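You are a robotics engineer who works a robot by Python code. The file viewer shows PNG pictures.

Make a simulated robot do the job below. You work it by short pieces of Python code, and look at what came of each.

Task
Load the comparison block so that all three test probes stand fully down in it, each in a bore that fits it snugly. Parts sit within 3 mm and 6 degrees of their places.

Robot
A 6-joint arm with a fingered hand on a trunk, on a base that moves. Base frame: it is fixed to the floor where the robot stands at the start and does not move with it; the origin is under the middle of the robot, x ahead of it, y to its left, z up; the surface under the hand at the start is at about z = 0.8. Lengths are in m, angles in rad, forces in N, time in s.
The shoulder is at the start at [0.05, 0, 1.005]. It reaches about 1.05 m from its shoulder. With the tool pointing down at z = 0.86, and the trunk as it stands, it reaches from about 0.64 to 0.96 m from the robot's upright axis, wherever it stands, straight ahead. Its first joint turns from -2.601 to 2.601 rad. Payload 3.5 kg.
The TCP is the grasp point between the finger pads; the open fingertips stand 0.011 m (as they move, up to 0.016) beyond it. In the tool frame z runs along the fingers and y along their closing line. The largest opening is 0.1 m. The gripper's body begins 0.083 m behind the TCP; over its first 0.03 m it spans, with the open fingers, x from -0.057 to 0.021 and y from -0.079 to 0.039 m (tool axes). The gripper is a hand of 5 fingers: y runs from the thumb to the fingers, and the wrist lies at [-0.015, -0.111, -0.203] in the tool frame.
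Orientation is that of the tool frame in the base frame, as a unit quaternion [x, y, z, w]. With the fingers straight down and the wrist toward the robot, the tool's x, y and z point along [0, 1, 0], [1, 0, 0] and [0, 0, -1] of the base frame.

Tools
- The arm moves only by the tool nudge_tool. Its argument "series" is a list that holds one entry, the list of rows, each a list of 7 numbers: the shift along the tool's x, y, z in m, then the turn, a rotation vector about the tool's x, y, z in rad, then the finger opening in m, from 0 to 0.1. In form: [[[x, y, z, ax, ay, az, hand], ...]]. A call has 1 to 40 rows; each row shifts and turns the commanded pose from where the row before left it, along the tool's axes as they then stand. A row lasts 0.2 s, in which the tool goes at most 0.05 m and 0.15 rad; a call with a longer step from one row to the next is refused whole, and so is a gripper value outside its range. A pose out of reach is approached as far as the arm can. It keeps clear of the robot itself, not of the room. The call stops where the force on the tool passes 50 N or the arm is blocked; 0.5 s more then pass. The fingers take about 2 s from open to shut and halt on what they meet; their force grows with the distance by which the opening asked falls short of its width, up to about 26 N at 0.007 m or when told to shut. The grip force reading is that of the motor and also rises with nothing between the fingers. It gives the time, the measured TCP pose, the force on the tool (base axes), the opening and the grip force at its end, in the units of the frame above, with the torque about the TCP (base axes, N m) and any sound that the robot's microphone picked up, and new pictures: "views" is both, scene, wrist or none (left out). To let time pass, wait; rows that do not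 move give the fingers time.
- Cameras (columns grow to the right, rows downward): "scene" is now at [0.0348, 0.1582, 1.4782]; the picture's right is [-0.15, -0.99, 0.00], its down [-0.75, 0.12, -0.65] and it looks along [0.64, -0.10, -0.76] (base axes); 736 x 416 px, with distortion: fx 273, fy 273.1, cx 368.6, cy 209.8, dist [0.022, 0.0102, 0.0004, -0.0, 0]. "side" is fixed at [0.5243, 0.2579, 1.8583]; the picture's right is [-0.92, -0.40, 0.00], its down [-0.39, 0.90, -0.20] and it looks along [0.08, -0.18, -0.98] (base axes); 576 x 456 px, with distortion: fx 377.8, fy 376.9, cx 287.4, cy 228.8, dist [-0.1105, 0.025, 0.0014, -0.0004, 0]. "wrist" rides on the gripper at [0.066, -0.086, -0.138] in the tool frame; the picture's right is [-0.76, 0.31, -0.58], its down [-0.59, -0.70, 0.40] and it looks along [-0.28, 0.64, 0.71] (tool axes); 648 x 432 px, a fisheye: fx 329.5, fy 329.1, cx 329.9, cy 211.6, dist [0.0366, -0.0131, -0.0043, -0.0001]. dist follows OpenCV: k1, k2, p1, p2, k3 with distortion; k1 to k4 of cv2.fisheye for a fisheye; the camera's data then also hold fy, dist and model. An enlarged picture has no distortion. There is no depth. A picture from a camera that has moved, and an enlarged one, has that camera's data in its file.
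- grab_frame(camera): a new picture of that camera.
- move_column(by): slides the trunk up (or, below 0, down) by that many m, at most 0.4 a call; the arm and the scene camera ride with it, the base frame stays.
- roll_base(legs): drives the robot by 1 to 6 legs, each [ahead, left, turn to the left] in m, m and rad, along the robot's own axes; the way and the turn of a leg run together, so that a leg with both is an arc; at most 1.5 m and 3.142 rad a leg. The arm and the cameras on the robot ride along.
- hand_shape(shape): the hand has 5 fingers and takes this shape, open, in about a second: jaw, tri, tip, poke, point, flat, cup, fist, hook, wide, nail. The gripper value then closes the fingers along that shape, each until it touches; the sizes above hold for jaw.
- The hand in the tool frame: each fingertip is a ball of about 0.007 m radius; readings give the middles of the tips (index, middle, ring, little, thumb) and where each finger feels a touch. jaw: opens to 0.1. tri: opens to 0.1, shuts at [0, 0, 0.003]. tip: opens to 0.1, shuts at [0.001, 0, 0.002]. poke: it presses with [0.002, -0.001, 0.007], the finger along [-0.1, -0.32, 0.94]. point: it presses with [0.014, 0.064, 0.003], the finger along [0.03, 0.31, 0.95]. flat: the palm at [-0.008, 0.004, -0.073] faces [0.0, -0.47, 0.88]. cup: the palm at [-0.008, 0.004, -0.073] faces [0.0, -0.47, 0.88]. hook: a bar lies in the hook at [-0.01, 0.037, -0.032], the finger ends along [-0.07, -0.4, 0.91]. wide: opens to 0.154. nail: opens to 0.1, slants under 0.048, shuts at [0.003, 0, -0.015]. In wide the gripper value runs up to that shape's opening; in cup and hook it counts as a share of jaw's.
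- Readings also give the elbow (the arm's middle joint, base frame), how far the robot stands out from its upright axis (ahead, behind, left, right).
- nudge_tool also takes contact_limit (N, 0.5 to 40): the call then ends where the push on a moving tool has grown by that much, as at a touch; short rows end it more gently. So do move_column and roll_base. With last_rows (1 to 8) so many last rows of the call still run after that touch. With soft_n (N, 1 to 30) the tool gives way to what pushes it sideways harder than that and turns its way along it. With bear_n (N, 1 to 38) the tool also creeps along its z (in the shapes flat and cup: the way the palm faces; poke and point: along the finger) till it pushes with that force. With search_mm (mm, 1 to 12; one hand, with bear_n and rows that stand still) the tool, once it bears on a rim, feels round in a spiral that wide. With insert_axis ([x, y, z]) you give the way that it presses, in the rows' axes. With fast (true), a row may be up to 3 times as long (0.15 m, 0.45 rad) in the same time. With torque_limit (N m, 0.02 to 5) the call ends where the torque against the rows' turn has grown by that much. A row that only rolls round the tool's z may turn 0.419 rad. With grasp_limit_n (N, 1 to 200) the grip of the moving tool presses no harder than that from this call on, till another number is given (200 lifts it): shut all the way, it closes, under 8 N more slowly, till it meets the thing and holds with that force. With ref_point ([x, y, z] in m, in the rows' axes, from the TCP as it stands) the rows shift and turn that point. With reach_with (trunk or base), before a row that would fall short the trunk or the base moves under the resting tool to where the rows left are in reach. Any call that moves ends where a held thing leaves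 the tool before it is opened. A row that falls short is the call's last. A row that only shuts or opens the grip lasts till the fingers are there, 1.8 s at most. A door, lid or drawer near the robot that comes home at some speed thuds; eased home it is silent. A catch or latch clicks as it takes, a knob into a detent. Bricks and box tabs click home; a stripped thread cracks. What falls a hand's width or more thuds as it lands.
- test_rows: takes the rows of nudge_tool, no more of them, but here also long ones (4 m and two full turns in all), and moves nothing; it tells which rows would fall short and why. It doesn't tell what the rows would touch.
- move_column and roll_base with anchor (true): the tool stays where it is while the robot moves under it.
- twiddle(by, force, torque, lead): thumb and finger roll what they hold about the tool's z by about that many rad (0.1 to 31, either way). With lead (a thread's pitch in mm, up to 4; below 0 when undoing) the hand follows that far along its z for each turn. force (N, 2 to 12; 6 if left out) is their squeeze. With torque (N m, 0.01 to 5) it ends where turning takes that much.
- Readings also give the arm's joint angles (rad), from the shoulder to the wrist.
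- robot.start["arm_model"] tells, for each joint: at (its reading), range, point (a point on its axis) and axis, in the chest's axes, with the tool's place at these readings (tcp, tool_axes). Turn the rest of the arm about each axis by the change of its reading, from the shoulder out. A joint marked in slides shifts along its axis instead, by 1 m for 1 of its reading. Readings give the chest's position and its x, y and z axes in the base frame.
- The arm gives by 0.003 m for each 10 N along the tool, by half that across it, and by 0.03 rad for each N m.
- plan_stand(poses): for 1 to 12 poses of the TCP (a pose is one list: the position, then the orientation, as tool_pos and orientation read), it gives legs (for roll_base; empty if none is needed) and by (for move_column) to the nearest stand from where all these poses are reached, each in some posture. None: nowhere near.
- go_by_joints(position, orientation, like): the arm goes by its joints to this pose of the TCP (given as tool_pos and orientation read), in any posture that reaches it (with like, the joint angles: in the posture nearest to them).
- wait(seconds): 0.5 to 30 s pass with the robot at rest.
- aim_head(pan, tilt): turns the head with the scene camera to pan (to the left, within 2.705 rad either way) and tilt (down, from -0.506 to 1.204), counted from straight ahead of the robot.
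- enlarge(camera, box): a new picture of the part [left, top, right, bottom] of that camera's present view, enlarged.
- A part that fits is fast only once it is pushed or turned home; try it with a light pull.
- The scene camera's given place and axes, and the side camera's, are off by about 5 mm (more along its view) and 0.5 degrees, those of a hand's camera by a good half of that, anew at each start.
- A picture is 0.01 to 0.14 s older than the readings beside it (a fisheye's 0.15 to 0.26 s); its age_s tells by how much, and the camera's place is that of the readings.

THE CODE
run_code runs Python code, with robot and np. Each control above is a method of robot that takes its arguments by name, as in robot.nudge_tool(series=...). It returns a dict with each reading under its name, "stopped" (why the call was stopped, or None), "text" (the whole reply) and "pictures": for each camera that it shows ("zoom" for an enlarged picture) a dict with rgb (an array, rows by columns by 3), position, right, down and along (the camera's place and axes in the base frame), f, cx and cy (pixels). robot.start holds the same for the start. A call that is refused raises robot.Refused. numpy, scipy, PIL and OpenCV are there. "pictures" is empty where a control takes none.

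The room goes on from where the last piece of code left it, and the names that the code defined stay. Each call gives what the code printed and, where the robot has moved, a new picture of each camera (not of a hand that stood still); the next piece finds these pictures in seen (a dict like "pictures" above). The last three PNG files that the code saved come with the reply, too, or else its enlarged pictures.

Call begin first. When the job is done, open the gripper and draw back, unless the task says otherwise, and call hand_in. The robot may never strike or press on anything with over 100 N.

Request:
begin()

```text
The code runs in /workdir/runs/start0.
clock: 0.0
tool_pos: [0.7234, -0.1681, 1.1857]
orientation: [0.707, 0.708, 0.0, 0.0]
ft_force: [-0.4, -0.2, 0.8]
torque: [-0.01, 0.0, 0.02]
gripper_width: 0.0999
finger_force: 0.0
shape: jaw
fingertips: [[0.0056, 0.0546, 0.0003], [-0.011, 0.0569, 0.0039], [-0.028, 0.0565, 0.0003], [-0.0425, 0.0532, -0.021], [0.0007, -0.0578, 0.0028]]
joint angles: [0.316, 2.147, 0.0, 0.225, 0.188, -1.527, -0.264]
elbow: [0.532, -0.1578, 1.3355]
trunk travel left (down, up): [-0.5, 0.21]
robot x, y, heading: [-0.0018, -0.0014, -0.002]
stands out: [0.795, 0.31, 0.31, 0.31]
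chest position: [-0.0002, 0.0008, 1.005]
chest axes: [[1.0, 0.0, -0.0008], [0.0, 1.0, -0.0002], [0.0008, 0.0002, 1.0]]
head pan, tilt: [-0.154, 0.867]
at 0 s; pictures: scene, wrist, side
```

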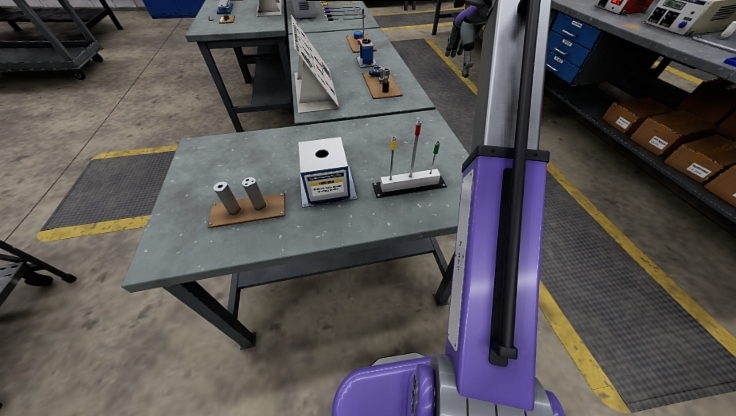

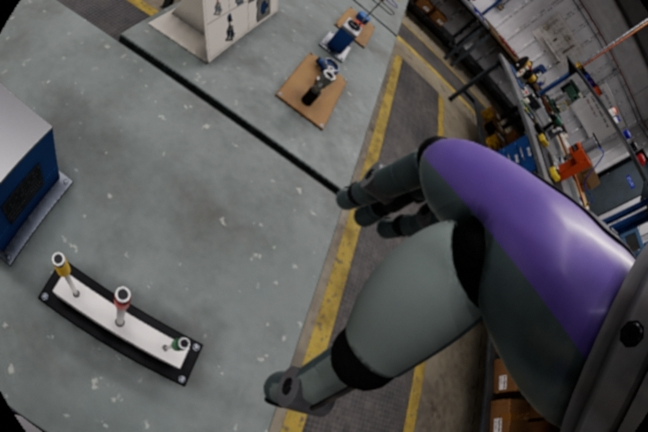

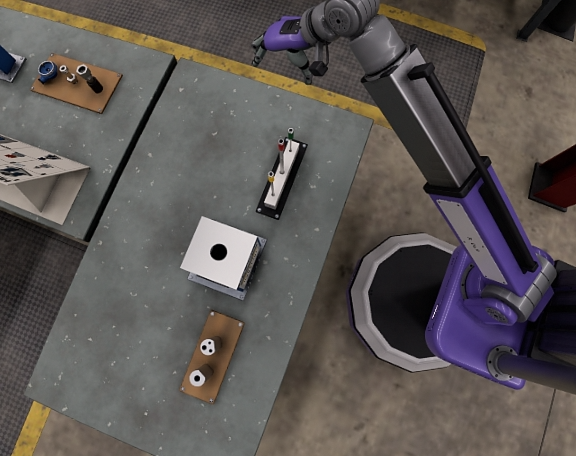

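```python
from PIL import Image
def save(p,name):
    Image.fromarray(p['rgb']).save(name)
r=robot.enlarge(camera='scene',box=[280,120,380,220]); save(r['pictures']['zoom'],'a.png'); print(r['text'])
r=robot.enlarge(camera='scene',box=[195,155,295,235]); save(r['pictures']['zoom'],'b.png')
r=robot.enlarge(camera='scene',box=[360,105,460,205]); save(r['pictures']['zoom'],'c.png')
print({k:(v if k!='rgb' else v.shape) for k,v in r['pictures']['zoom'].items()})
print(robot.start.keys()); print(robot.start['arm_model'])
```

```text
4.17 times; it has an f, cx and cy of its own
{'position': array([0.0348, 0.1582, 1.4782]), 'right': array([-1.530e-01, -9.882e-01,  4.000e-04]), 'down': array([-0.7548,  0.1166, -0.6456]), 'along': array([ 0.6379, -0.099 , -0.7637]), 'f': 1138.6, 'cx': 195.7, 'cy': 435.7, 'age_s': 0.113, 'rgb': (416, 736, 3)}
dict_keys(['stopped', 'text', 'clock', 'tool_pos', 'orientation', 'ft_force', 'torque', 'gripper_width', 'finger_force', 'shape', 'fingertips', 'joint angles', 'elbow', 'trunk travel left (down, up)', 'robot x, y, heading', 'stands out', 'chest position', 'chest axes', 'head pan, tilt', 'pictures', 'arm_model'])
{'at': [0.31538, 2.14745, 0.0, 0.22532, 0.1878, -1.52646, -0.2632], 'range': [[-2.56563, 2.56563], [0.66323, 2.40855], [0.0, 0.0], [0.0, 0.33161], [-2.86234, 2.86234], [-2.00713, 2.00713], [-3.00197, 3.00197]], 'point': [[0.0493, -0.0002, -0.1296], [0.0492, -0.0002, 0.0004], [0.336, -0.0939, 0.1968], [0.5314, -0.1577, 0.3307], [0.5314, -0.1577, 0.3307], [0.611, -0.1837, 0.3853], [0.6502, -0.1837, 0.3334]], 'axis': [[0.0008, 0.0002, -1.0], [-0.3101, -0.9507, -0.0005], [0.0, 0.0, 0.0], [0.7966, -0.2601, 0.5458], [0.7966, -0.2601, 0.5458], [-0.2078, -0.9655, -0.1569], [0.6024, 0.0, -0.7982]], 'slides': [False, False, False, True, False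, False, False], 'tcp': [0.7224, -0.1687, 0.1824], 'tool_axes': [[0.0001, 1.0, 0.0001], [1.0, -0.0001, 0.0008], [0.0008, 0.0001, -1.0]]}
at 0 s; pictures: a.png, b.png, c.png
```

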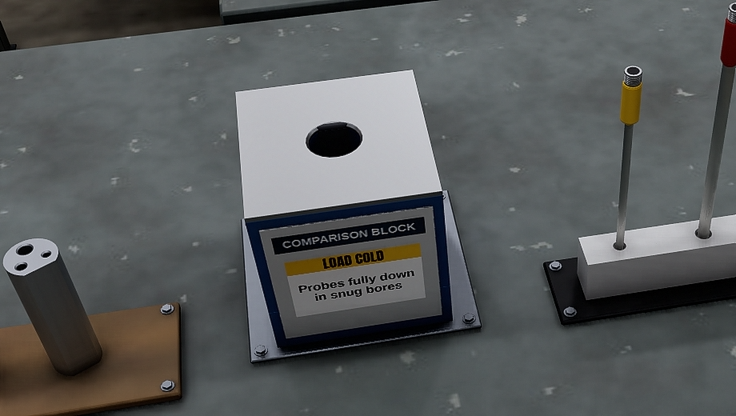

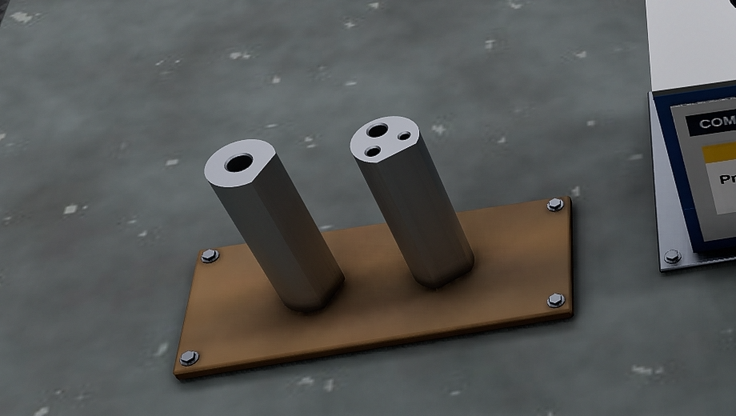

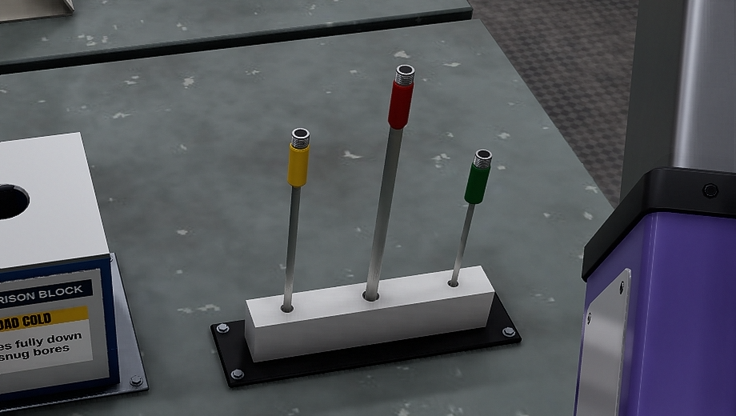

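```python
Z={}
r=robot.enlarge(camera='side',box=[170,205,280,305]); Z['sblock']=r['pictures']['zoom']; save(Z['sblock'],'a.png'); print(r['text'])
r=robot.enlarge(camera='side',box=[160,325,256,401]); Z['sins']=r['pictures']['zoom']; save(Z['sins'],'b.png')
r=robot.enlarge(camera='side',box=[230,120,340,225]); Z['sprobe']=r['pictures']['zoom']; save(Z['sprobe'],'c.png')
for k in Z: print({kk:(v if kk!='rgb' else v.shape) for kk,v in Z[k].items()})
for k in robot.start['pictures']: print(k,{kk:(v if kk!='rgb' else v.shape) for kk,v in robot.start['pictures'][k].items()})
```

```text
4.47 times; it has an f, cx and cy of its own
{'position': array([0.5243, 0.2579, 1.8583]), 'right': array([-0.9157, -0.4019,  0.    ]), 'down': array([-0.3937,  0.8969, -0.2014]), 'along': array([ 0.0809, -0.1844, -0.9795]), 'f': 1689.8, 'cx': 570.9, 'cy': 108.1, 'age_s': 0.117, 'rgb': (454, 576, 3)}
{'position': array([0.5243, 0.2579, 1.8583]), 'right': array([-0.9157, -0.4019,  0.    ]), 'down': array([-0.3937,  0.8969, -0.2014]), 'along': array([ 0.0809, -0.1844, -0.9795]), 'f': 2109.9, 'cx': 744.1, 'cy': -542.3, 'age_s': 0.117, 'rgb': (454, 576, 3)}
{'position': array([0.5243, 0.2579, 1.8583]), 'right': array([-0.9157, -0.4019,  0.    ]), 'down': array([-0.3937,  0.8969, -0.2014]), 'along': array([ 0.0809, -0.1844, -0.9795]), 'f': 1608.3, 'cx': 298.3, 'cy': 470.5, 'age_s': 0.117, 'rgb': (454, 576, 3)}
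scene {'position': array([0.0348, 0.1582, 1.4782]), 'right': array([-1.530e-01, -9.882e-01,  4.000e-04]), 'down': array([-0.7548,  0.1166, -0.6456]), 'along': array([ 0.6379, -0.099 , -0.7637]), 'f': 273.0, 'cx': 368.6, 'cy': 209.8, 'fy': 273.1, 'dist': array([ 0.022 ,  0.0102,  0.0004, -0.    ,  0.    ]), 'model': 'radial', 'age_s': 0.113, 'rgb': (416, 736, 3)}
wrist {'position': array([ 0.6382, -0.1003,  1.3253]), 'right': array([ 0.308 , -0.7566,  0.5768]), 'down': array([-0.7032, -0.5894, -0.3976]), 'along': array([ 0.6408, -0.2832, -0.7136]), 'f': 329.5, 'cx': 329.9, 'cy': 211.6, 'fy': 329.1, 'dist': array([ 0.0366, -0.0131, -0.0043, -0.0001]), 'model': 'fisheye', 'age_s': 0.188, 'rgb': (432, 648, 3)}
side {'position': array([0.5243, 0.2579, 1.8583]), 'right': array([-0.9157, -0.4019,  0.    ]), 'down': array([-0.3937,  0.8969, -0.2014]), 'along': array([ 0.0809, -0.1844, -0.9795]), 'f': 377.8, 'cx': 287.4, 'cy': 228.8, 'fy': 376.9, 'dist': array([-0.1105,  0.025 ,  0.0014, -0.0004,  0.    ]), 'model': 'radial', 'age_s': 0.117, 'rgb': (456, 576, 3)}
at 0 s; pictures: a.png, b.png, c.png
```

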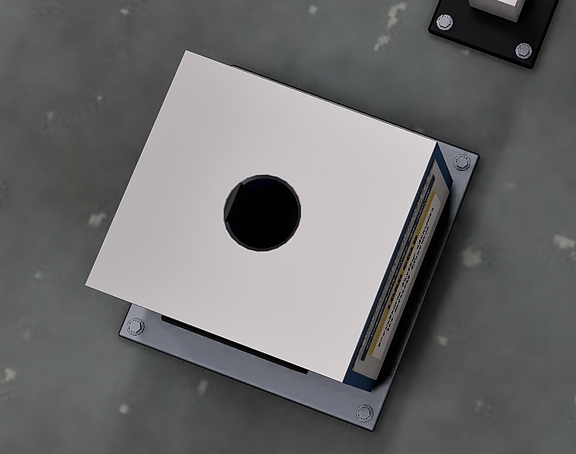

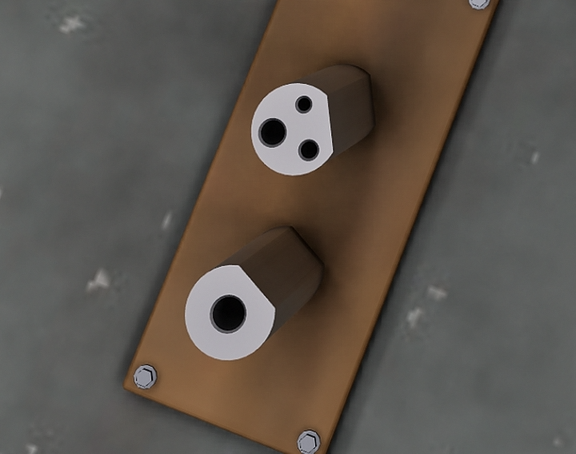

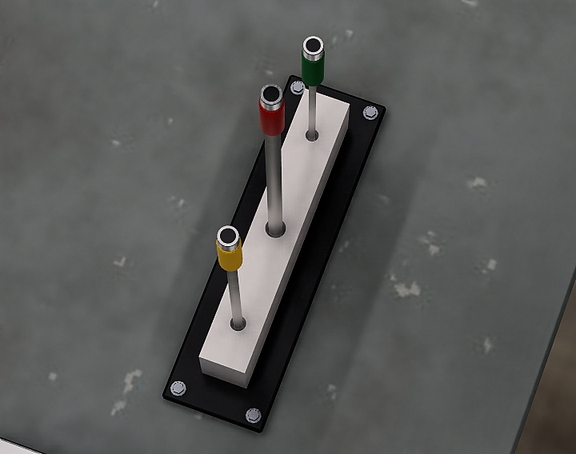

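```python
import cv2
def up(p,name,box=None,s=2,gamma=1.0):
    im=p['rgb']
    if box is not None:
        im=im[box[1]:box[3],box[0]:box[2]]
    im=cv2.resize(im,None,fx=s,fy=s,interpolation=cv2.INTER_CUBIC)
    if gamma!=1: im=(255*(im/255.)**gamma).astype(np.uint8)
    Image.fromarray(im).save(name)
r=robot.enlarge(camera='side',box=[195,233,243,271]); Z['swell']=r['pictures']['zoom']; up(Z['swell'],'a.png',s=1.5,gamma=0.5); print(r['text'])
r=robot.enlarge(camera='scene',box=[298,141,346,168]); Z['cwell']=r['pictures']['zoom']; up(Z['cwell'],'b.png',s=1.5,gamma=0.5); print(r['text'])
r=robot.enlarge(camera='side',box=[186,328,234,366]); Z['sins2']=r['pictures']['zoom']; up(Z['sins2'],'c.png',s=1.5); print(r['text'])
for k in Z: print(k,{kk:(v if kk!='rgb' else v.shape) for kk,v in Z[k].items() if kk in('f','cx','cy','rgb')})
```

```text
11.83 times; it has an f, cx and cy of its own
15.36 times; it has an f, cx and cy of its own
11.33 times; it has an f, cx and cy of its own
sblock {'f': 1689.8, 'cx': 570.9, 'cy': 108.1, 'rgb': (454, 576, 3)}
sins {'f': 2109.9, 'cx': 744.1, 'cy': -542.3, 'rgb': (454, 576, 3)}
sprobe {'f': 1608.3, 'cx': 298.3, 'cy': 470.5, 'rgb': (454, 576, 3)}
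swell {'f': 4470.9, 'cx': 1101.7, 'cy': -50.2, 'rgb': (454, 576, 3)}
cwell {'f': 4192.5, 'cx': 1082.0, 'cy': 1056.0, 'rgb': (416, 736, 3)}
sins2 {'f': 4281.7, 'cx': 1180.3, 'cy': -1137.1, 'rgb': (454, 576, 3)}
at 0 s; pictures: a.png, b.png, c.png
```

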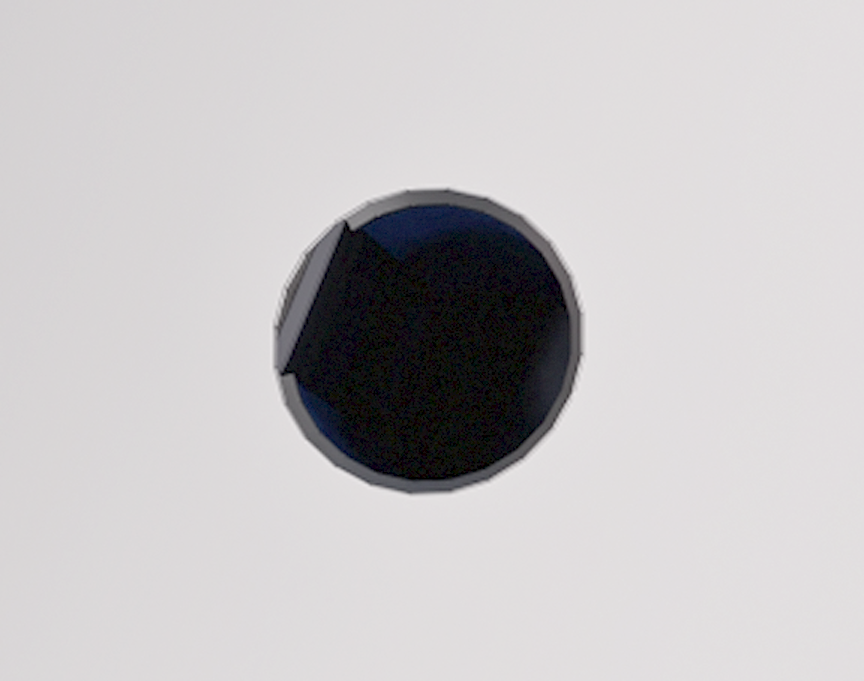

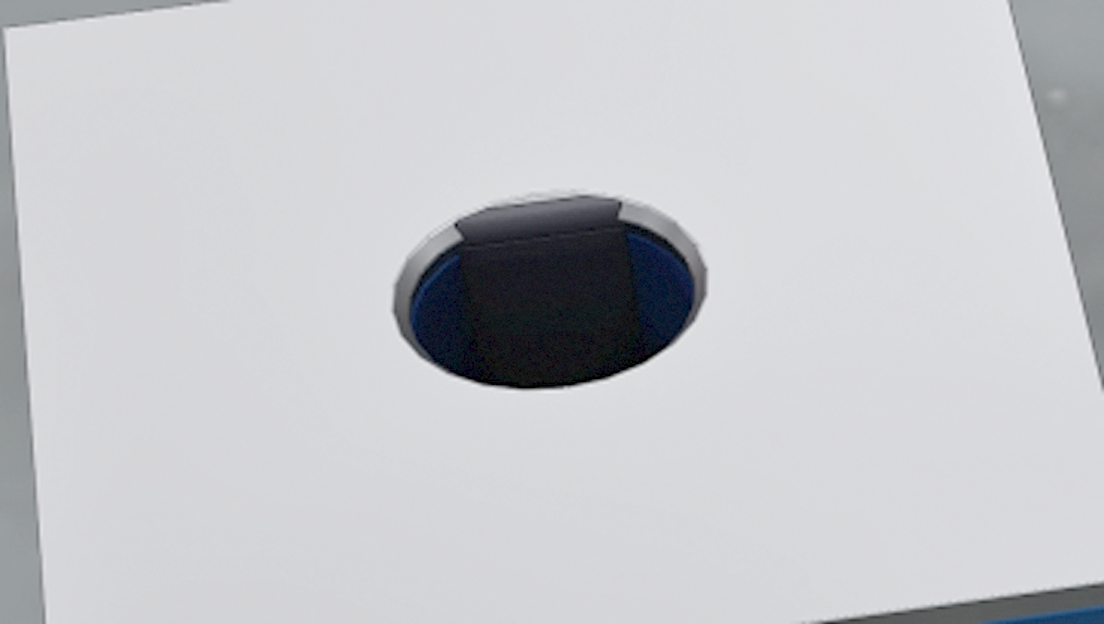

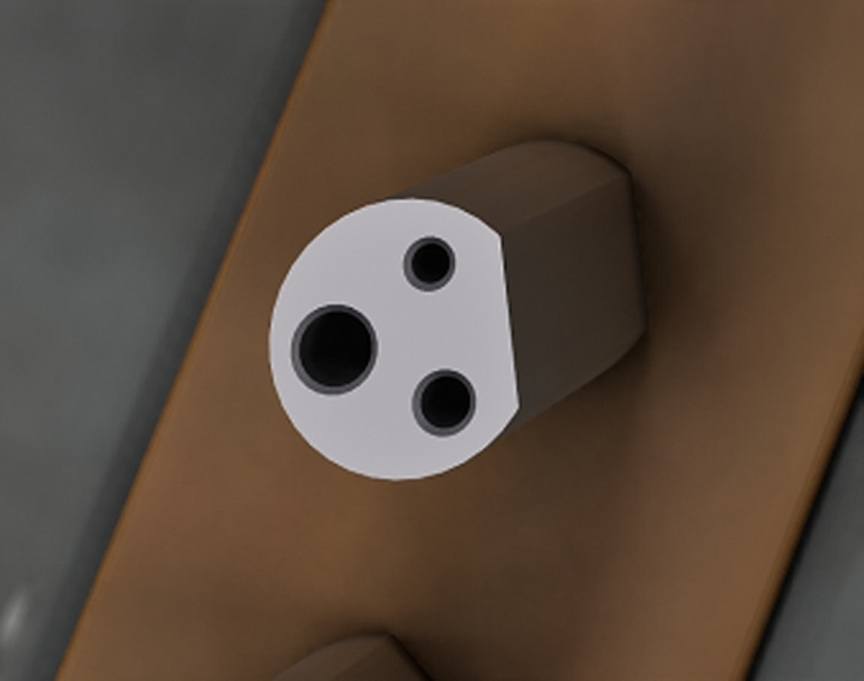

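```python
from scipy.spatial.transform import Rotation as Rot
np.set_printoptions(precision=4,suppress=True,linewidth=160)
def ray(p,u,v):
    if 'dist' in p:
        K=np.array([[p['f'],0,p['cx']],[0,p['fy'],p['cy']],[0,0,1.]])
        pt=np.array([[[u,v]]],float)
        if p['model']=='fisheye': x,y=cv2.fisheye.undistortPoints(pt,K,np.array(p['dist'],float))[0,0]
        else: x,y=cv2.undistortPoints(pt,K,np.array(p['dist'],float))[0,0]
    else:
        x=(u-p['cx'])/p['f']; y=(v-p['cy'])/p['f']
    d=x*p['right']+y*p['down']+p['along']
    return np.array(p['position']),d/np.linalg.norm(d)
def proj(p,P):
    d=np.array(P)-p['position']; c=np.array([d@p['right'],d@p['down'],d@p['along']])
    if 'dist' in p:
        K=np.array([[p['f'],0,p['cx']],[0,p['fy'],p['cy']],[0,0,1.]])
        if p['model']=='fisheye': return cv2.fisheye.projectPoints(c.reshape(1,1,3),np.zeros(3),np.zeros(3),K,np.array(p['dist'],float))[0][0,0]
        return cv2.projectPoints(c.reshape(1,1,3),np.zeros(3),np.zeros(3),K,np.array(p['dist'],float))[0][0,0]
    return np.array([p['cx']+p['f']*c[0]/c[2],p['cy']+p['f']*c[1]/c[2]])
def tri(*rays):
    A=np.zeros((3,3));b=np.zeros(3)
    for o,d in rays:
        M=np.eye(3)-np.outer(d,d);A+=M;b+=M@o
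    P=np.linalg.solve(A,b)
    return P,[float(np.linalg.norm(np.cross(P-o,d))) for o,d in rays]
def onz(r,z):
    o,d=r; return o+d*(z-o[2])/d[2]
Z['cblock']=robot.enlarge(camera='scene',box=[280,120,380,220])['pictures']['zoom']
Z['cins']=robot.enlarge(camera='scene',box=[195,155,295,235])['pictures']['zoom']
Z['cprobe']=robot.enlarge(camera='scene',box=[360,105,460,205])['pictures']['zoom']
pairs={'well':(('cblock',334,139),('sblock',262,212.5)),
'b_fl':(('cblock',235.5,92),('sblock',85.5,286.5)),
'b_fr':(('cblock',413,70),('sblock',186.5,50.5)),
'b_nr':(('cblock',442,190),('sblock',437,141)),
'b_nl':(('cblock',245,218),('sblock',343,383)),
'b_bolt_nl':(('cblock',261,350),('sblock',364,412)),
'b_bolt_nr':(('cblock',468,318),('sblock',462,161)),
'ins_big':(('cins',377.5,130.5),('sins',272,132)),
'ins_mid':(('cins',372.5,152),('sins',308.5,149.5)),
'ins_small':(('cins',404,136),('sins',303.5,104)),
'ins1':(('cins',239,162),('sins',228,313.5)),
'bolt_fl':(('cins',209,255),('sins',145,376)),
'bolt_nl':(('cins',189,357),('sins',308,441)),
'ytop':(('cprobe',301,133),('sprobe',228,235.5)),
'rtop':(('cprobe',405,70),('sprobe',271,94)),
'gtop':(('cprobe',483.5,155),('sprobe',313,45.5)),
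'yhole':(('cprobe',287,308.5),('sprobe',237.5,323.5)),
'rhole':(('cprobe',371,296),('sprobe',275.5,229)),
'ghole':(('cprobe',453,284),('sprobe',312,135)),
'p_bolt_nl':(('cprobe',237,374),('sprobe',253,415)),
'p_bolt_nr':(('cprobe',508,331),('sprobe',370,112)),
}
PT={}
for k,(a,b) in pairs.items():
    P,e=tri(ray(Z[a[0]],*a[1:]),ray(Z[b[0]],*b[1:]));PT[k]=P;print(k,P,np.round(e,4))
Image.new('RGB',(8,8)).save('a.png')
```

```text
well [0.7322 0.2018 0.9405] [0.0047 0.0047]
b_fl [0.8025 0.2761 0.9405] [0.0055 0.0055]
b_fr [0.8105 0.1361 0.9402] [0.0052 0.0052]
b_nr [0.6605 0.1277 0.9419] [0.0043 0.0043]
b_nl [0.6522 0.2672 0.9419] [0.005 0.005]
b_bolt_nl [0.6519 0.2802 0.8053] [0.0048 0.0048]
b_bolt_nr [0.6609 0.1144 0.8056] [0.0042 0.0042]
ins_big [0.6696 0.4261 0.9183] [0.005 0.005]
ins_mid [0.6522 0.4264 0.9182] [0.0048 0.0048]
ins_small [0.6623 0.4104 0.9186] [0.0049 0.0049]
ins1 [0.6543 0.4986 0.9193] [0.0052 0.0052]
bolt_fl [0.6924 0.567  0.8102] [0.0054 0.0054]
bolt_nl [0.6107 0.5621 0.8101] [0.0052 0.0052]
ytop [ 0.6834 -0.012   1.0114] [0.0041 0.0041]
rtop [ 0.6875 -0.0817  1.0511] [0.0038 0.0038]
gtop [ 0.6933 -0.1543  0.9701] [0.0042 0.0042]
yhole [ 0.6842 -0.0121  0.8445] [0.0048 0.0048]
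rhole [ 0.6875 -0.082   0.845 ] [0.0051 0.0051]
ghole [ 0.692  -0.1526  0.8444] [0.0047 0.0047]
p_bolt_nl [0.6546 0.0326 0.8063] [0.0045 0.0045]
p_bolt_nr [ 0.6677 -0.1995  0.8071] [0.0046 0.0046]
at 0 s; pictures: a.png
```

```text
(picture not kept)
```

```python
def fitcirc(P):
    P=np.array(P)[:,:2]; A=np.c_[2*P,np.ones(len(P))]; s=np.linalg.lstsq(A,(P**2).sum(1),rcond=None)[0]
    return s[:2],np.sqrt(s[2]+s[0]**2+s[1]**2)
def bp(p,pts,z,s=1): return np.array([onz(ray(p,(u+.5)/s-.5,(v+.5)/s-.5),z) for u,v in pts])
print('insert',fitcirc(bp(Z['sins2'],[(269,345),(405,198),(398,480),(501,235),(519,408)],0.9183,1.5)))
fl=bp(Z['sins2'],[(501,235),(519,408)],0.9183,1.5); d=fl[1]-fl[0]; print(fl,np.linalg.norm(d),np.degrees(np.arctan2(d[1],d[0])))
print('well outer',fitcirc(bp(Z['swell'],[(274,345),(432,187),(585,338),(425,494)],0.9405,1.5)))
print('well inner',fitcirc(bp(Z['swell'],[(440,205),(570,338),(430,479),(353,230),(296,375)],0.9385,1.5)))
fl=bp(Z['swell'],[(346,222),(283,375)],0.9385,1.5); d=fl[1]-fl[0]; print(fl,np.linalg.norm(d),np.degrees(np.arctan2(d[1],d[0])))
ST=dict(robot.start)
def upd(r):
    global ST
    if 'tool_pos' in r: ST=r
    return r
def cur(): return np.array(ST['tool_pos'],float),Rot.from_quat(ST['orientation'])
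def Rdown(yaw_deg):
    a=np.radians(yaw_deg); y=np.array([np.cos(a),np.sin(a),0]); z=np.array([0,0,-1.]); x=np.cross(y,z)
    return Rot.from_matrix(np.c_[x,y,z])
def yaw_of(R):
    y=R.as_matrix()[:,1]; return np.degrees(np.arctan2(y[1],y[0]))
def rows_between(p0,R0,p1,R1,g,step=0.03,astep=0.1):
    dR=(R0.inv()*R1).as_rotvec(); dp=np.array(p1)-p0
    n=max(1,int(np.ceil(max(np.linalg.norm(dp)/step,np.linalg.norm(dR)/astep))))
    rows=[];R=R0
    for i in range(n):
        rows.append([*map(float,R.inv().apply(dp/n)),*map(float,dR/n),float(g)]); R=R*Rot.from_rotvec(dR/n)
    return rows
def path_rows(way,g,step=0.03,astep=0.1):
    p,R=cur();rows=[]
    for p1,R1 in way:
        rows+=rows_between(p,R,np.array(p1,float),R1,g,step,astep);p,R=np.array(p1,float),R1
    return rows
print(Rdown(0).as_quat())
way=[([0.66,0.42,1.15],Rdown(-55)),([0.66,0.42,0.905],Rdown(-55)),([0.66,0.42,1.10],Rdown(-55)),([0.70,0.3,1.10],Rdown(22)),([0.73,0.2,1.10],Rdown(99)),([0.73,0.2,0.95],Rdown(99))]
rows=path_rows(way,0.1,step=0.1,astep=0.3);print(len(rows))
print(robot.test_rows(series=[rows])['text'])
```

```text
insert (array([0.6598, 0.4259]), np.float64(0.018966031913859042))
[[0.6535 0.4079 0.9183]
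 [0.641  0.4278 0.9183]] 0.02352630194459031 122.12118094844453
well outer (array([0.7312, 0.2064]), np.float64(0.0213964172207452))
well inner (array([0.7313, 0.2064]), np.float64(0.019150761065819515))
[[0.7494 0.1961 0.9385]
 [0.748  0.2189 0.9385]] 0.022778875451357383 93.50689571188325
[0.7071 0.7071 0.     0.    ]
23
would fall short: row 20, 21, 22, 23 (row 20: the arm would meet the robot's body; short by 0.009 m and 0.122 rad; the last pose is in reach with the trunk moved by 0.15 m; with reach_with the robot looks for a place from which the rows are in reach)
fingertips at the last pose, as now bent (base frame): [[0.716, 0.253, 0.95], [0.733, 0.258, 0.946], [0.749, 0.26, 0.95], [0.765, 0.259, 0.971], [0.739, 0.142, 0.947]]
at 0 s; pictures: scene, wrist, side
```

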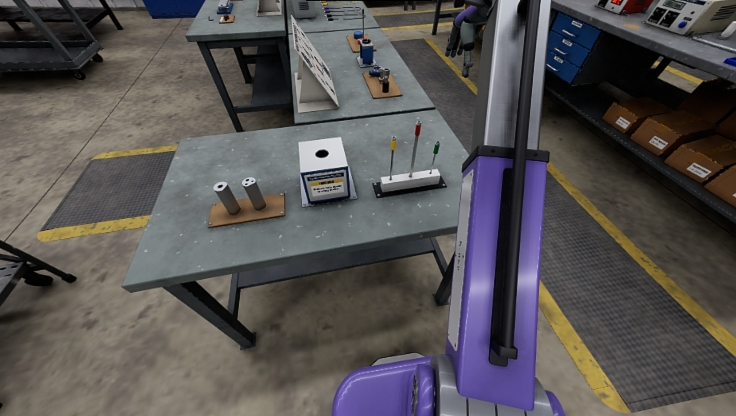

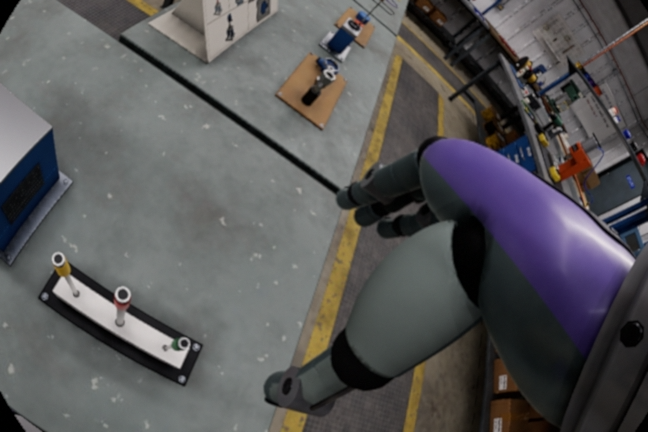

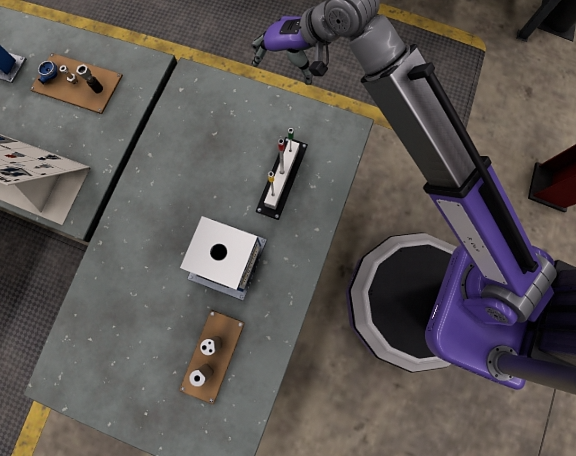

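```python
def test(way,g=0.1,step=0.1,astep=0.3):
    rows=path_rows(way,g,step,astep)
    t=robot.test_rows(series=[rows])['text']
    return len(rows),t.split('\n')[0]
for yaw in [-50,-60,-70,-80,-90,-100,-110]:
    print('ins',yaw,test([([0.66,0.42,1.10],Rdown(yaw)),([0.66,0.42,0.905],Rdown(yaw))]))
for yaw in [40,50,60,70,80,90]:
    print('well',yaw,test([([0.73,0.2,1.08],Rdown(yaw)),([0.73,0.2,0.95],Rdown(yaw))]))
```

```text
ins -50 (8, 'every row is in reach')
ins -60 (8, 'every row is in reach')
ins -70 (8, 'would fall short: row 6, 7 (row 6: joint 5 at its end (1 is at the shoulder); short by 0.06 m and 0.14 rad; another posture of the arm reaches the last pose; with reach_with the robot looks for a place from which the rows are in reach)')
ins -80 (8, 'would fall short: row 5, 6, 7, 8 (row 5: joint 5 at its end (1 is at the shoulder); short by 0.011 m and 0.035 rad; another posture of the arm reaches the last pose; with reach_with the robot looks for a place from which the rows are in reach)')
ins -90 (8, 'would fall short: row 5, 6, 7, 8 (row 5: joint 5 at its end (1 is at the shoulder); short by 0.05 m and 0.14 rad; the last pose is in reach with the trunk moved by 0.1 m; with reach_with the robot looks for a place from which the rows are in reach)')
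ins -100 (8, 'would fall short: row 5, 6, 7, 8 (row 5: joint 5 at its end (1 is at the shoulder); short by 0.088 m and 0.262 rad; the last pose is in reach with the trunk moved by 0.15 m; with reach_with the robot looks for a place from which the rows are in reach)')
ins -110 (9, 'would fall short: row 5, 6, 7, 8, 9 (row 5: joint 5 at its end (1 is at the shoulder); short by 0.043 m and 0.14 rad; no clear posture reaches the last pose from here; it does with the base 0.0 m ahead and 0.2 to the left and the trunk moved by 0.15; it does with the tool turned by [0.489, -0.175, 0.0] rad about the base axes; with reach_with the robot looks for a place from which the rows are in reach)')
well 40 (6, 'every row is in reach')
well 50 (6, 'every row is in reach')
well 60 (6, 'every row is in reach')
well 70 (7, 'every row is in reach')
well 80 (7, "would fall short: row 5, 6, 7 (row 5: the arm would meet the robot's body; short by 0.044 m and 0.157 rad; the last pose is in reach with the trunk moved by 0.05 m; with reach_with the robot looks for a place from which the rows are in reach)")
well 90 (8, "would fall short: row 5, 6, 7, 8 (row 5: the arm would meet the robot's body; short by 0.04 m and 0.157 rad; the last pose is in reach with the trunk moved by 0.15 m; with reach_with the robot looks for a place from which the rows are in reach)")
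at 0 s; pictures: scene, wrist, side
```

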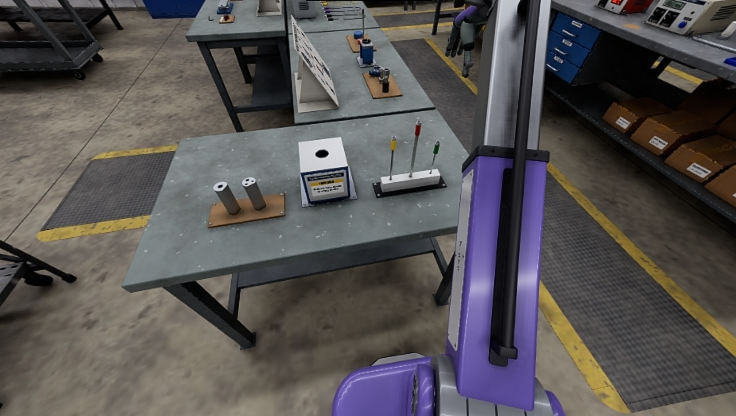

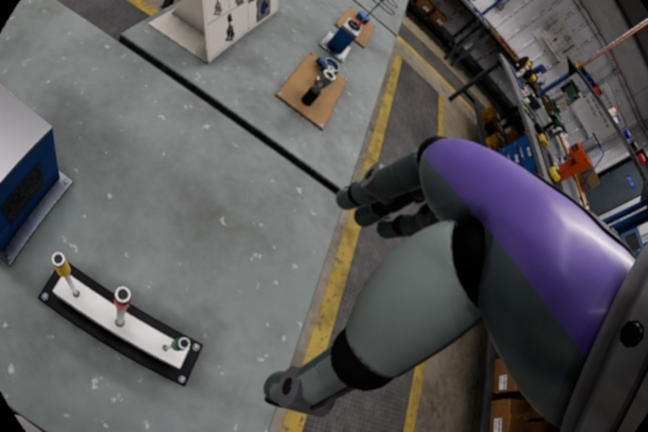

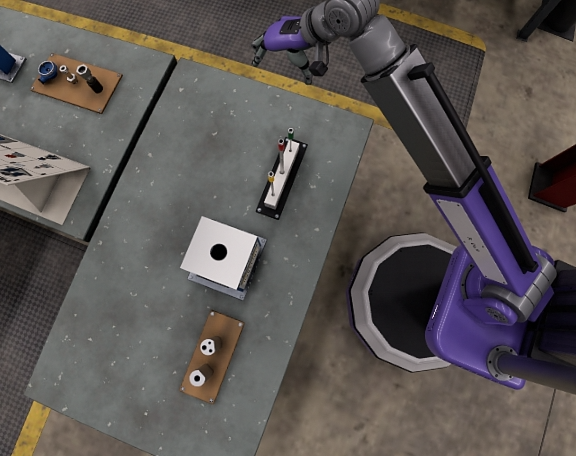

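```python
r=upd(robot.move_column(by=0.18)); print(r['text'])
for yaw in [-60,-70,-80,-90,-100]:
    print('ins',yaw,test([([0.66,0.42,1.10],Rdown(0)),([0.66,0.42,1.08],Rdown(yaw)),([0.66,0.42,0.905],Rdown(yaw))]))
for yaw in [70,80,90,100]:
    print('well',yaw,test([([0.73,0.2,1.08],Rdown(0)),([0.73,0.2,1.08],Rdown(yaw)),([0.73,0.2,0.95],Rdown(yaw))]))
```

```text
clock: 2.9
tool_pos: [0.7243, -0.1667, 1.3653]
orientation: [0.707, 0.708, -0.001, -0.001]
ft_force: [-0.8, 0.2, 0.0]
torque: [0.02, -0.04, -0.03]
gripper_width: 0.0999
finger_force: 0.1
shape: jaw
fingertips: [[0.0056, 0.0546, 0.0003], [-0.011, 0.0569, 0.0039], [-0.028, 0.0565, 0.0003], [-0.0425, 0.0532, -0.021], [0.0007, -0.0578, 0.0028]]
joint angles: [0.314, 2.145, 0.0, 0.223, 0.187, -1.524, -0.264]
elbow: [0.5304, -0.1577, 1.5132]
trunk travel left (down, up): [-0.68, 0.03]
robot x, y, heading: [-0.0018, -0.0014, -0.002]
stands out: [0.795, 0.31, 0.31, 0.31]
chest position: [0.0013, 0.0011, 1.1864]
chest axes: [[1.0, 0.0, -0.0008], [0.0, 1.0, -0.0003], [0.0008, 0.0003, 1.0]]
head pan, tilt: [-0.154, 0.867]
ins -60 (13, 'every row is in reach')
ins -70 (14, 'every row is in reach')
ins -80 (14, 'every row is in reach')
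ins -90 (15, 'would fall short: row 13, 14 (row 13: joint 5 at its end (1 is at the shoulder); short by 0.002 m and 0.14 rad; another posture of the arm reaches the last pose; with reach_with the robot looks for a place from which the rows are in reach)')
ins -100 (15, 'would fall short: row 13, 14 (row 13: joint 5 at its end (1 is at the shoulder); short by 0.002 m and 0.314 rad; another posture of the arm reaches the last pose; with reach_with the robot looks for a place from which the rows are in reach)')
well 70 (12, 'every row is in reach')
well 80 (12, 'every row is in reach')
well 90 (13, "would fall short: row 11, 12 (row 11: the arm would meet the robot's body; short by 0.0 m and 0.157 rad; another posture of the arm reaches the last pose; with reach_with the robot looks for a place from which the rows are in reach)")
well 100 (13, "would fall short: row 11, 12, 13 (row 11: the arm would meet the robot's body; short by 0.0 m and 0.332 rad; another posture of the arm reaches the last pose; with reach_with the robot looks for a place from which the rows are in reach)")
at 3 s; pictures: scene, wrist, side
```

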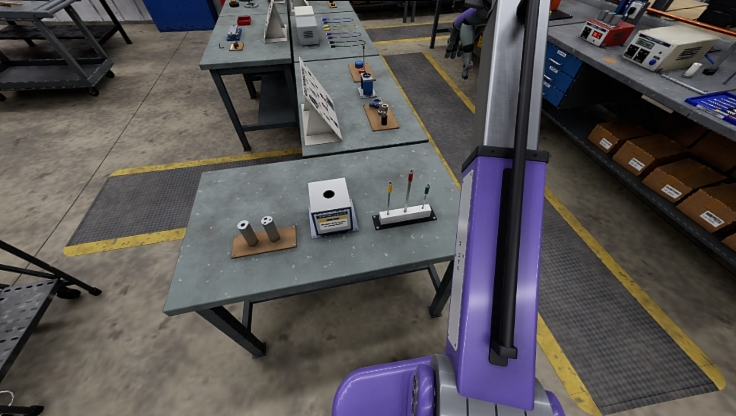

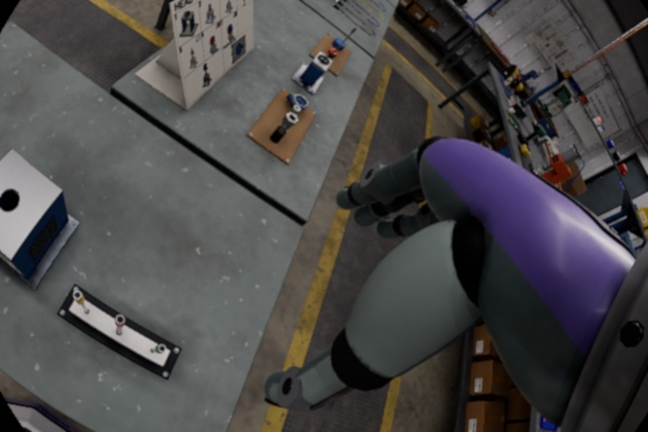

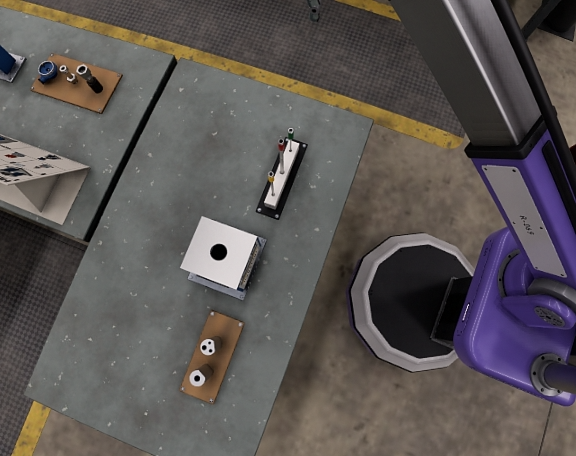

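```python
G=0.1
def brief(r):
    p=np.array(r['tool_pos']);R=Rot.from_quat(r['orientation']);z=R.as_matrix()[:,2]
    print('t',r['clock'],'p',p,'yaw %.2f'%yaw_of(R),'zax',np.round(z,4),'F',r['ft_force'],'T',r['torque'],'w',r['gripper_width'],'ff',r['finger_force'],'stop',r['stopped'])
def go(way,g=None,step=0.03,astep=0.1,check=True,**kw):
    global G
    if g is not None: G=g
    rows=path_rows(way,G,step,astep)
    assert len(rows)<=40,len(rows)
    if check:
        t=robot.test_rows(series=[rows])['text'].split('\n')[0]
        if 'every row is in reach' not in t:
            print('NOT MOVED',t);return None
    r=upd(robot.nudge_tool(series=[rows],**kw));brief(r);return r
def frame(cam): return robot.grab_frame(camera=cam)['pictures'][cam]
def zoom(cam,P,half,base=None):
    if base is None: base=frame(cam)
    u,v=proj(base,P);H,W=base['rgb'].shape[:2];hw=half*W/H
    box=[int(round(max(0,u-hw))),int(round(max(0,v-half))),int(round(min(W,u+hw))),int(round(min(H,v+half)))]
    return robot.enlarge(camera=cam,box=box)['pictures']['zoom']
r=go([([0.72,0.1,1.2],Rdown(0)),([0.72,0.2,1.10],Rdown(0))])
print(r['text'])
w=frame('wrist');print({k:v for k,v in w.items() if k!='rgb'})
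z=zoom('wrist',[0.7312,0.204,0.9405],45,w);print({k:(v if k!='rgb' else v.shape) for k,v in z.items()});up(z,'a.png',s=1.5,gamma=0.5)
```

```text
t 7.2 p [0.7212 0.1956 1.1002] yaw 0.08 zax [-0.0028 -0.0028 -1.    ] F [-0.2, -0.1, 0.1] T [0.02, 0.01, -0.02] w 0.0999 ff 0.0 stop None
clock: 7.2
tool_pos: [0.7212, 0.1956, 1.1002]
orientation: [0.707, 0.708, -0.002, 0.0]
ft_force: [-0.2, -0.1, 0.1]
torque: [0.02, 0.01, -0.02]
gripper_width: 0.0999
finger_force: 0.0
shape: jaw
fingertips: [[0.0056, 0.0546, 0.0003], [-0.011, 0.0569, 0.0039], [-0.028, 0.0565, 0.0003], [-0.0425, 0.0532, -0.021], [0.0007, -0.0578, 0.0028]]
joint angles: [-0.311, 1.768, 0.0, 0.119, -0.202, -1.154, 0.335]
elbow: [0.5154, 0.15, 1.2846]
joints allow a turn about the tool's z of: [1.571, -1.222]
trunk travel left (down, up): [-0.68, 0.03]
robot x, y, heading: [-0.0018, -0.0014, -0.002]
stands out: [0.792, 0.31, 0.31, 0.31]
chest position: [0.0013, 0.0013, 1.1866]
chest axes: [[1.0, 0.0, -0.0008], [0.0, 1.0, -0.0011], [0.0008, 0.0011, 1.0]]
head pan, tilt: [-0.154, 0.867]
{'position': array([0.6329, 0.2641, 1.2378]), 'right': array([ 0.3064, -0.7563,  0.5781]), 'down': array([-0.7037, -0.5889, -0.3975]), 'along': array([ 0.6411, -0.285 , -0.7126]), 'f': 329.5, 'cx': 329.9, 'cy': 211.6, 'fy': 329.1, 'dist': array([ 0.0366, -0.0131, -0.0043, -0.0001]), 'model': 'fisheye', 'age_s': 0.169}
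{'position': array([0.6329, 0.2641, 1.2378]), 'right': array([ 0.3064, -0.7563,  0.5781]), 'down': array([-0.7037, -0.5889, -0.3975]), 'along': array([ 0.6411, -0.285 , -0.7126]), 'f': 1322.1, 'cx': 793.2, 'cy': -82.9, 'age_s': 0.169, 'rgb': (648, 648, 3)}
at 7 s; pictures: scene, wrist, side, a.png
```

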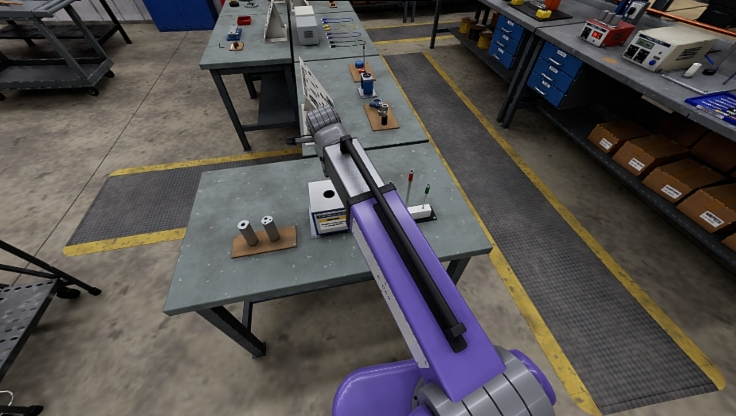

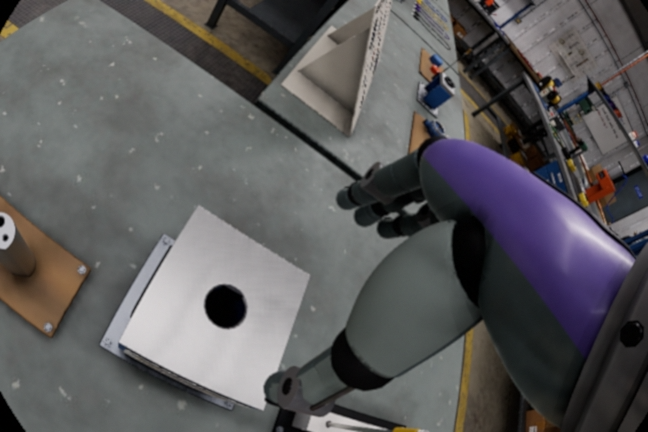

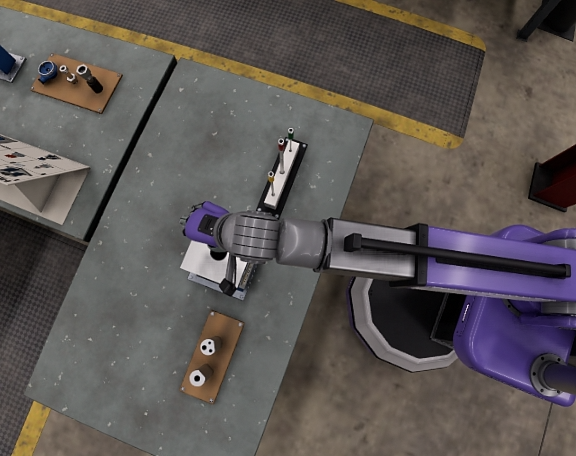

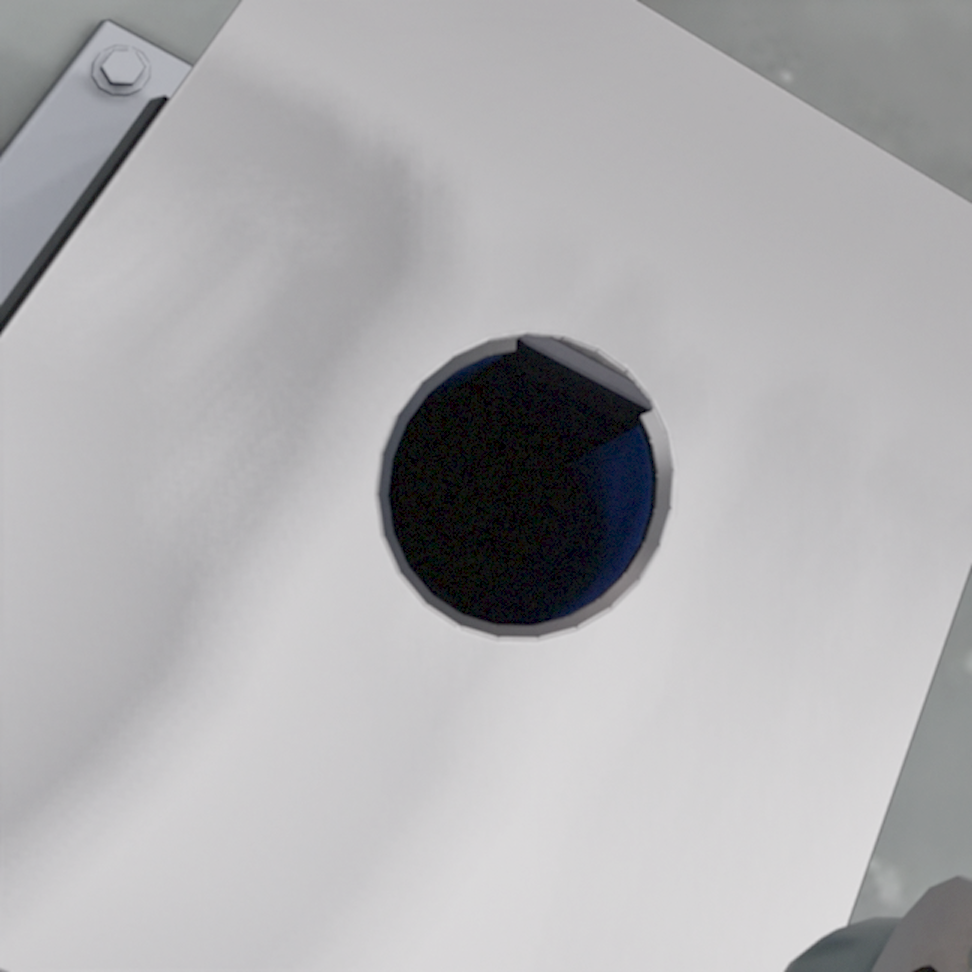

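```python
def settle(p,R,n=2,tol=0.0007,atol=0.004,**kw):
    for i in range(n):
        p0,R0=cur()
        if np.linalg.norm(p0-p)<tol and (R0.inv()*R).magnitude()<atol: break
        go([(p,R)],check=False,**kw)
def rest(t=0.5):
    r=upd(robot.wait(seconds=t));return r
VIEWS=[]
WELL=np.array([0.7312,0.204,0.9405]);INS=np.array([0.660,0.423,0.9183])
corn=[PT[k] for k in('b_fl','b_fr','b_nr','b_nl')]
def visible(w,P,m=15):
    u,v=proj(w,P);H,W=w['rgb'].shape[:2]
    return m<u<W-m and m<v<H-m and (np.array(P)-w['position'])@w['along']>0.03
def collect(tag):
    r=rest();w=frame('wrist');V={'tag':tag,'p':np.array(r['tool_pos']),'q':np.array(r['orientation']),'w':w}
    for k,P,h in [('well',WELL,40),('ins',INS,36)]+[('c%d'%i,c,36) for i,c in enumerate(corn)]:
        if visible(w,P): V[k]=zoom('wrist',P,h,w)
    VIEWS.append(V);brief(r);print([k for k in V if k not in('tag','p','q','w')])
collect('a')
for tag,p,yaw in [('b',[0.74,0.21,1.08],40),('c',[0.73,0.2,1.07],75),('d',[0.70,0.26,1.12],50),('e',[0.72,0.27,1.08],-10),('f',[0.70,0.27,1.08],-45),('g',[0.68,0.30,1.10],-75)]:
    if go([(p,Rdown(yaw))]) is not None: collect(tag)
Image.fromarray(np.vstack([np.hstack([V['w']['rgb'] for V in VIEWS[1:4]]),np.hstack([V['w']['rgb'] for V in VIEWS[4:7]])])).save('a.png')
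```

```text
t 7.7 p [0.7212 0.1959 1.1004] yaw 0.08 zax [-0.0028 -0.0028 -1.    ] F [0.6, -0.4, -0.4] T [-0.02, 0.01, -0.02] w 0.0999 ff 0.0 stop None
['well', 'c0', 'c1', 'c2', 'c3']
t 9.5 p [0.7402 0.2105 1.0817] yaw 39.95 zax [ 0.007   0.0056 -1.    ] F [0.6, -0.2, 0.9] T [0.01, -0.01, -0.03] w 0.0999 ff 0.1 stop None
t 10.0 p [0.7399 0.2108 1.0815] yaw 39.95 zax [ 0.0025  0.0054 -1.    ] F [0.1, 0.1, -0.1] T [0.01, -0.02, -0.01] w 0.0999 ff 0.0 stop None
['well', 'ins', 'c0', 'c1', 'c3']
t 11.8 p [0.7303 0.1998 1.07  ] yaw 74.83 zax [ 0.0057 -0.0028 -1.    ] F [-0.1, -0.4, 0.4] T [0.0, 0.01, 0.02] w 0.0999 ff 0.1 stop None
t 12.3 p [0.7302 0.1998 1.07  ] yaw 74.71 zax [ 0.0059 -0.0008 -1.    ] F [-0.5, 0.4, -0.6] T [0.0, 0.0, 0.01] w 0.0999 ff 0.1 stop None
['well', 'ins', 'c0', 'c1', 'c2', 'c3']
t 13.7 p [0.6987 0.2595 1.1204] yaw 49.87 zax [-0.0063  0.0002 -1.    ] F [-0.5, 0.2, 0.7] T [0.02, -0.01, 0.0] w 0.0999 ff 0.1 stop None
t 14.2 p [0.6988 0.2598 1.12  ] yaw 50.01 zax [-0.0056  0.0021 -1.    ] F [-0.5, -0.2, -0.6] T [0.0, 0.0, 0.0] w 0.0999 ff 0.0 stop None
['well', 'ins', 'c0', 'c1', 'c3']
t 16.8 p [0.7199 0.2715 1.0806] yaw -9.98 zax [ 0.0041 -0.0018 -1.    ] F [0.1, -0.2, 0.3] T [0.04, 0.02, -0.01] w 0.0999 ff 0.2 stop None
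t 17.3 p [0.7198 0.2714 1.0806] yaw -9.98 zax [ 0.0041 -0.0018 -1.    ] F [0.8, 0.4, -0.9] T [-0.02, -0.03, 0.03] w 0.0999 ff 0.1 stop None
['well', 'ins', 'c0', 'c1', 'c2', 'c3']
t 19.1 p [0.7002 0.2713 1.0804] yaw -45.08 zax [-0.0003 -0.0045 -1.    ] F [0.3, -0.8, -0.2] T [-0.01, 0.01, -0.01] w 0.0999 ff 0.0 stop None
t 19.6 p [0.7003 0.2711 1.0803] yaw -45.08 zax [-0.0051 -0.0086 -0.9999] F [0.0, -0.2, 0.3] T [0.01, -0.01, -0.01] w 0.0999 ff 0.1 stop None
['well', 'ins', 'c0', 'c1', 'c2', 'c3']
t 21.3 p [0.6795 0.2993 1.1002] yaw -74.94 zax [ 0.0054  0.0048 -1.    ] F [-0.5, -0.4, 0.1] T [0.02, 0.0, 0.02] w 0.0999 ff 0.0 stop None
t 21.8 p [0.6796 0.2992 1.1002] yaw -74.83 zax [ 0.0054  0.0048 -1.    ] F [-0.6, -0.5, -0.5] T [-0.02, 0.02, 0.02] w 0.0999 ff 0.1 stop None
['well', 'c0', 'c1', 'c2', 'c3']
at 22 s; pictures: scene, wrist, side, a.png
```

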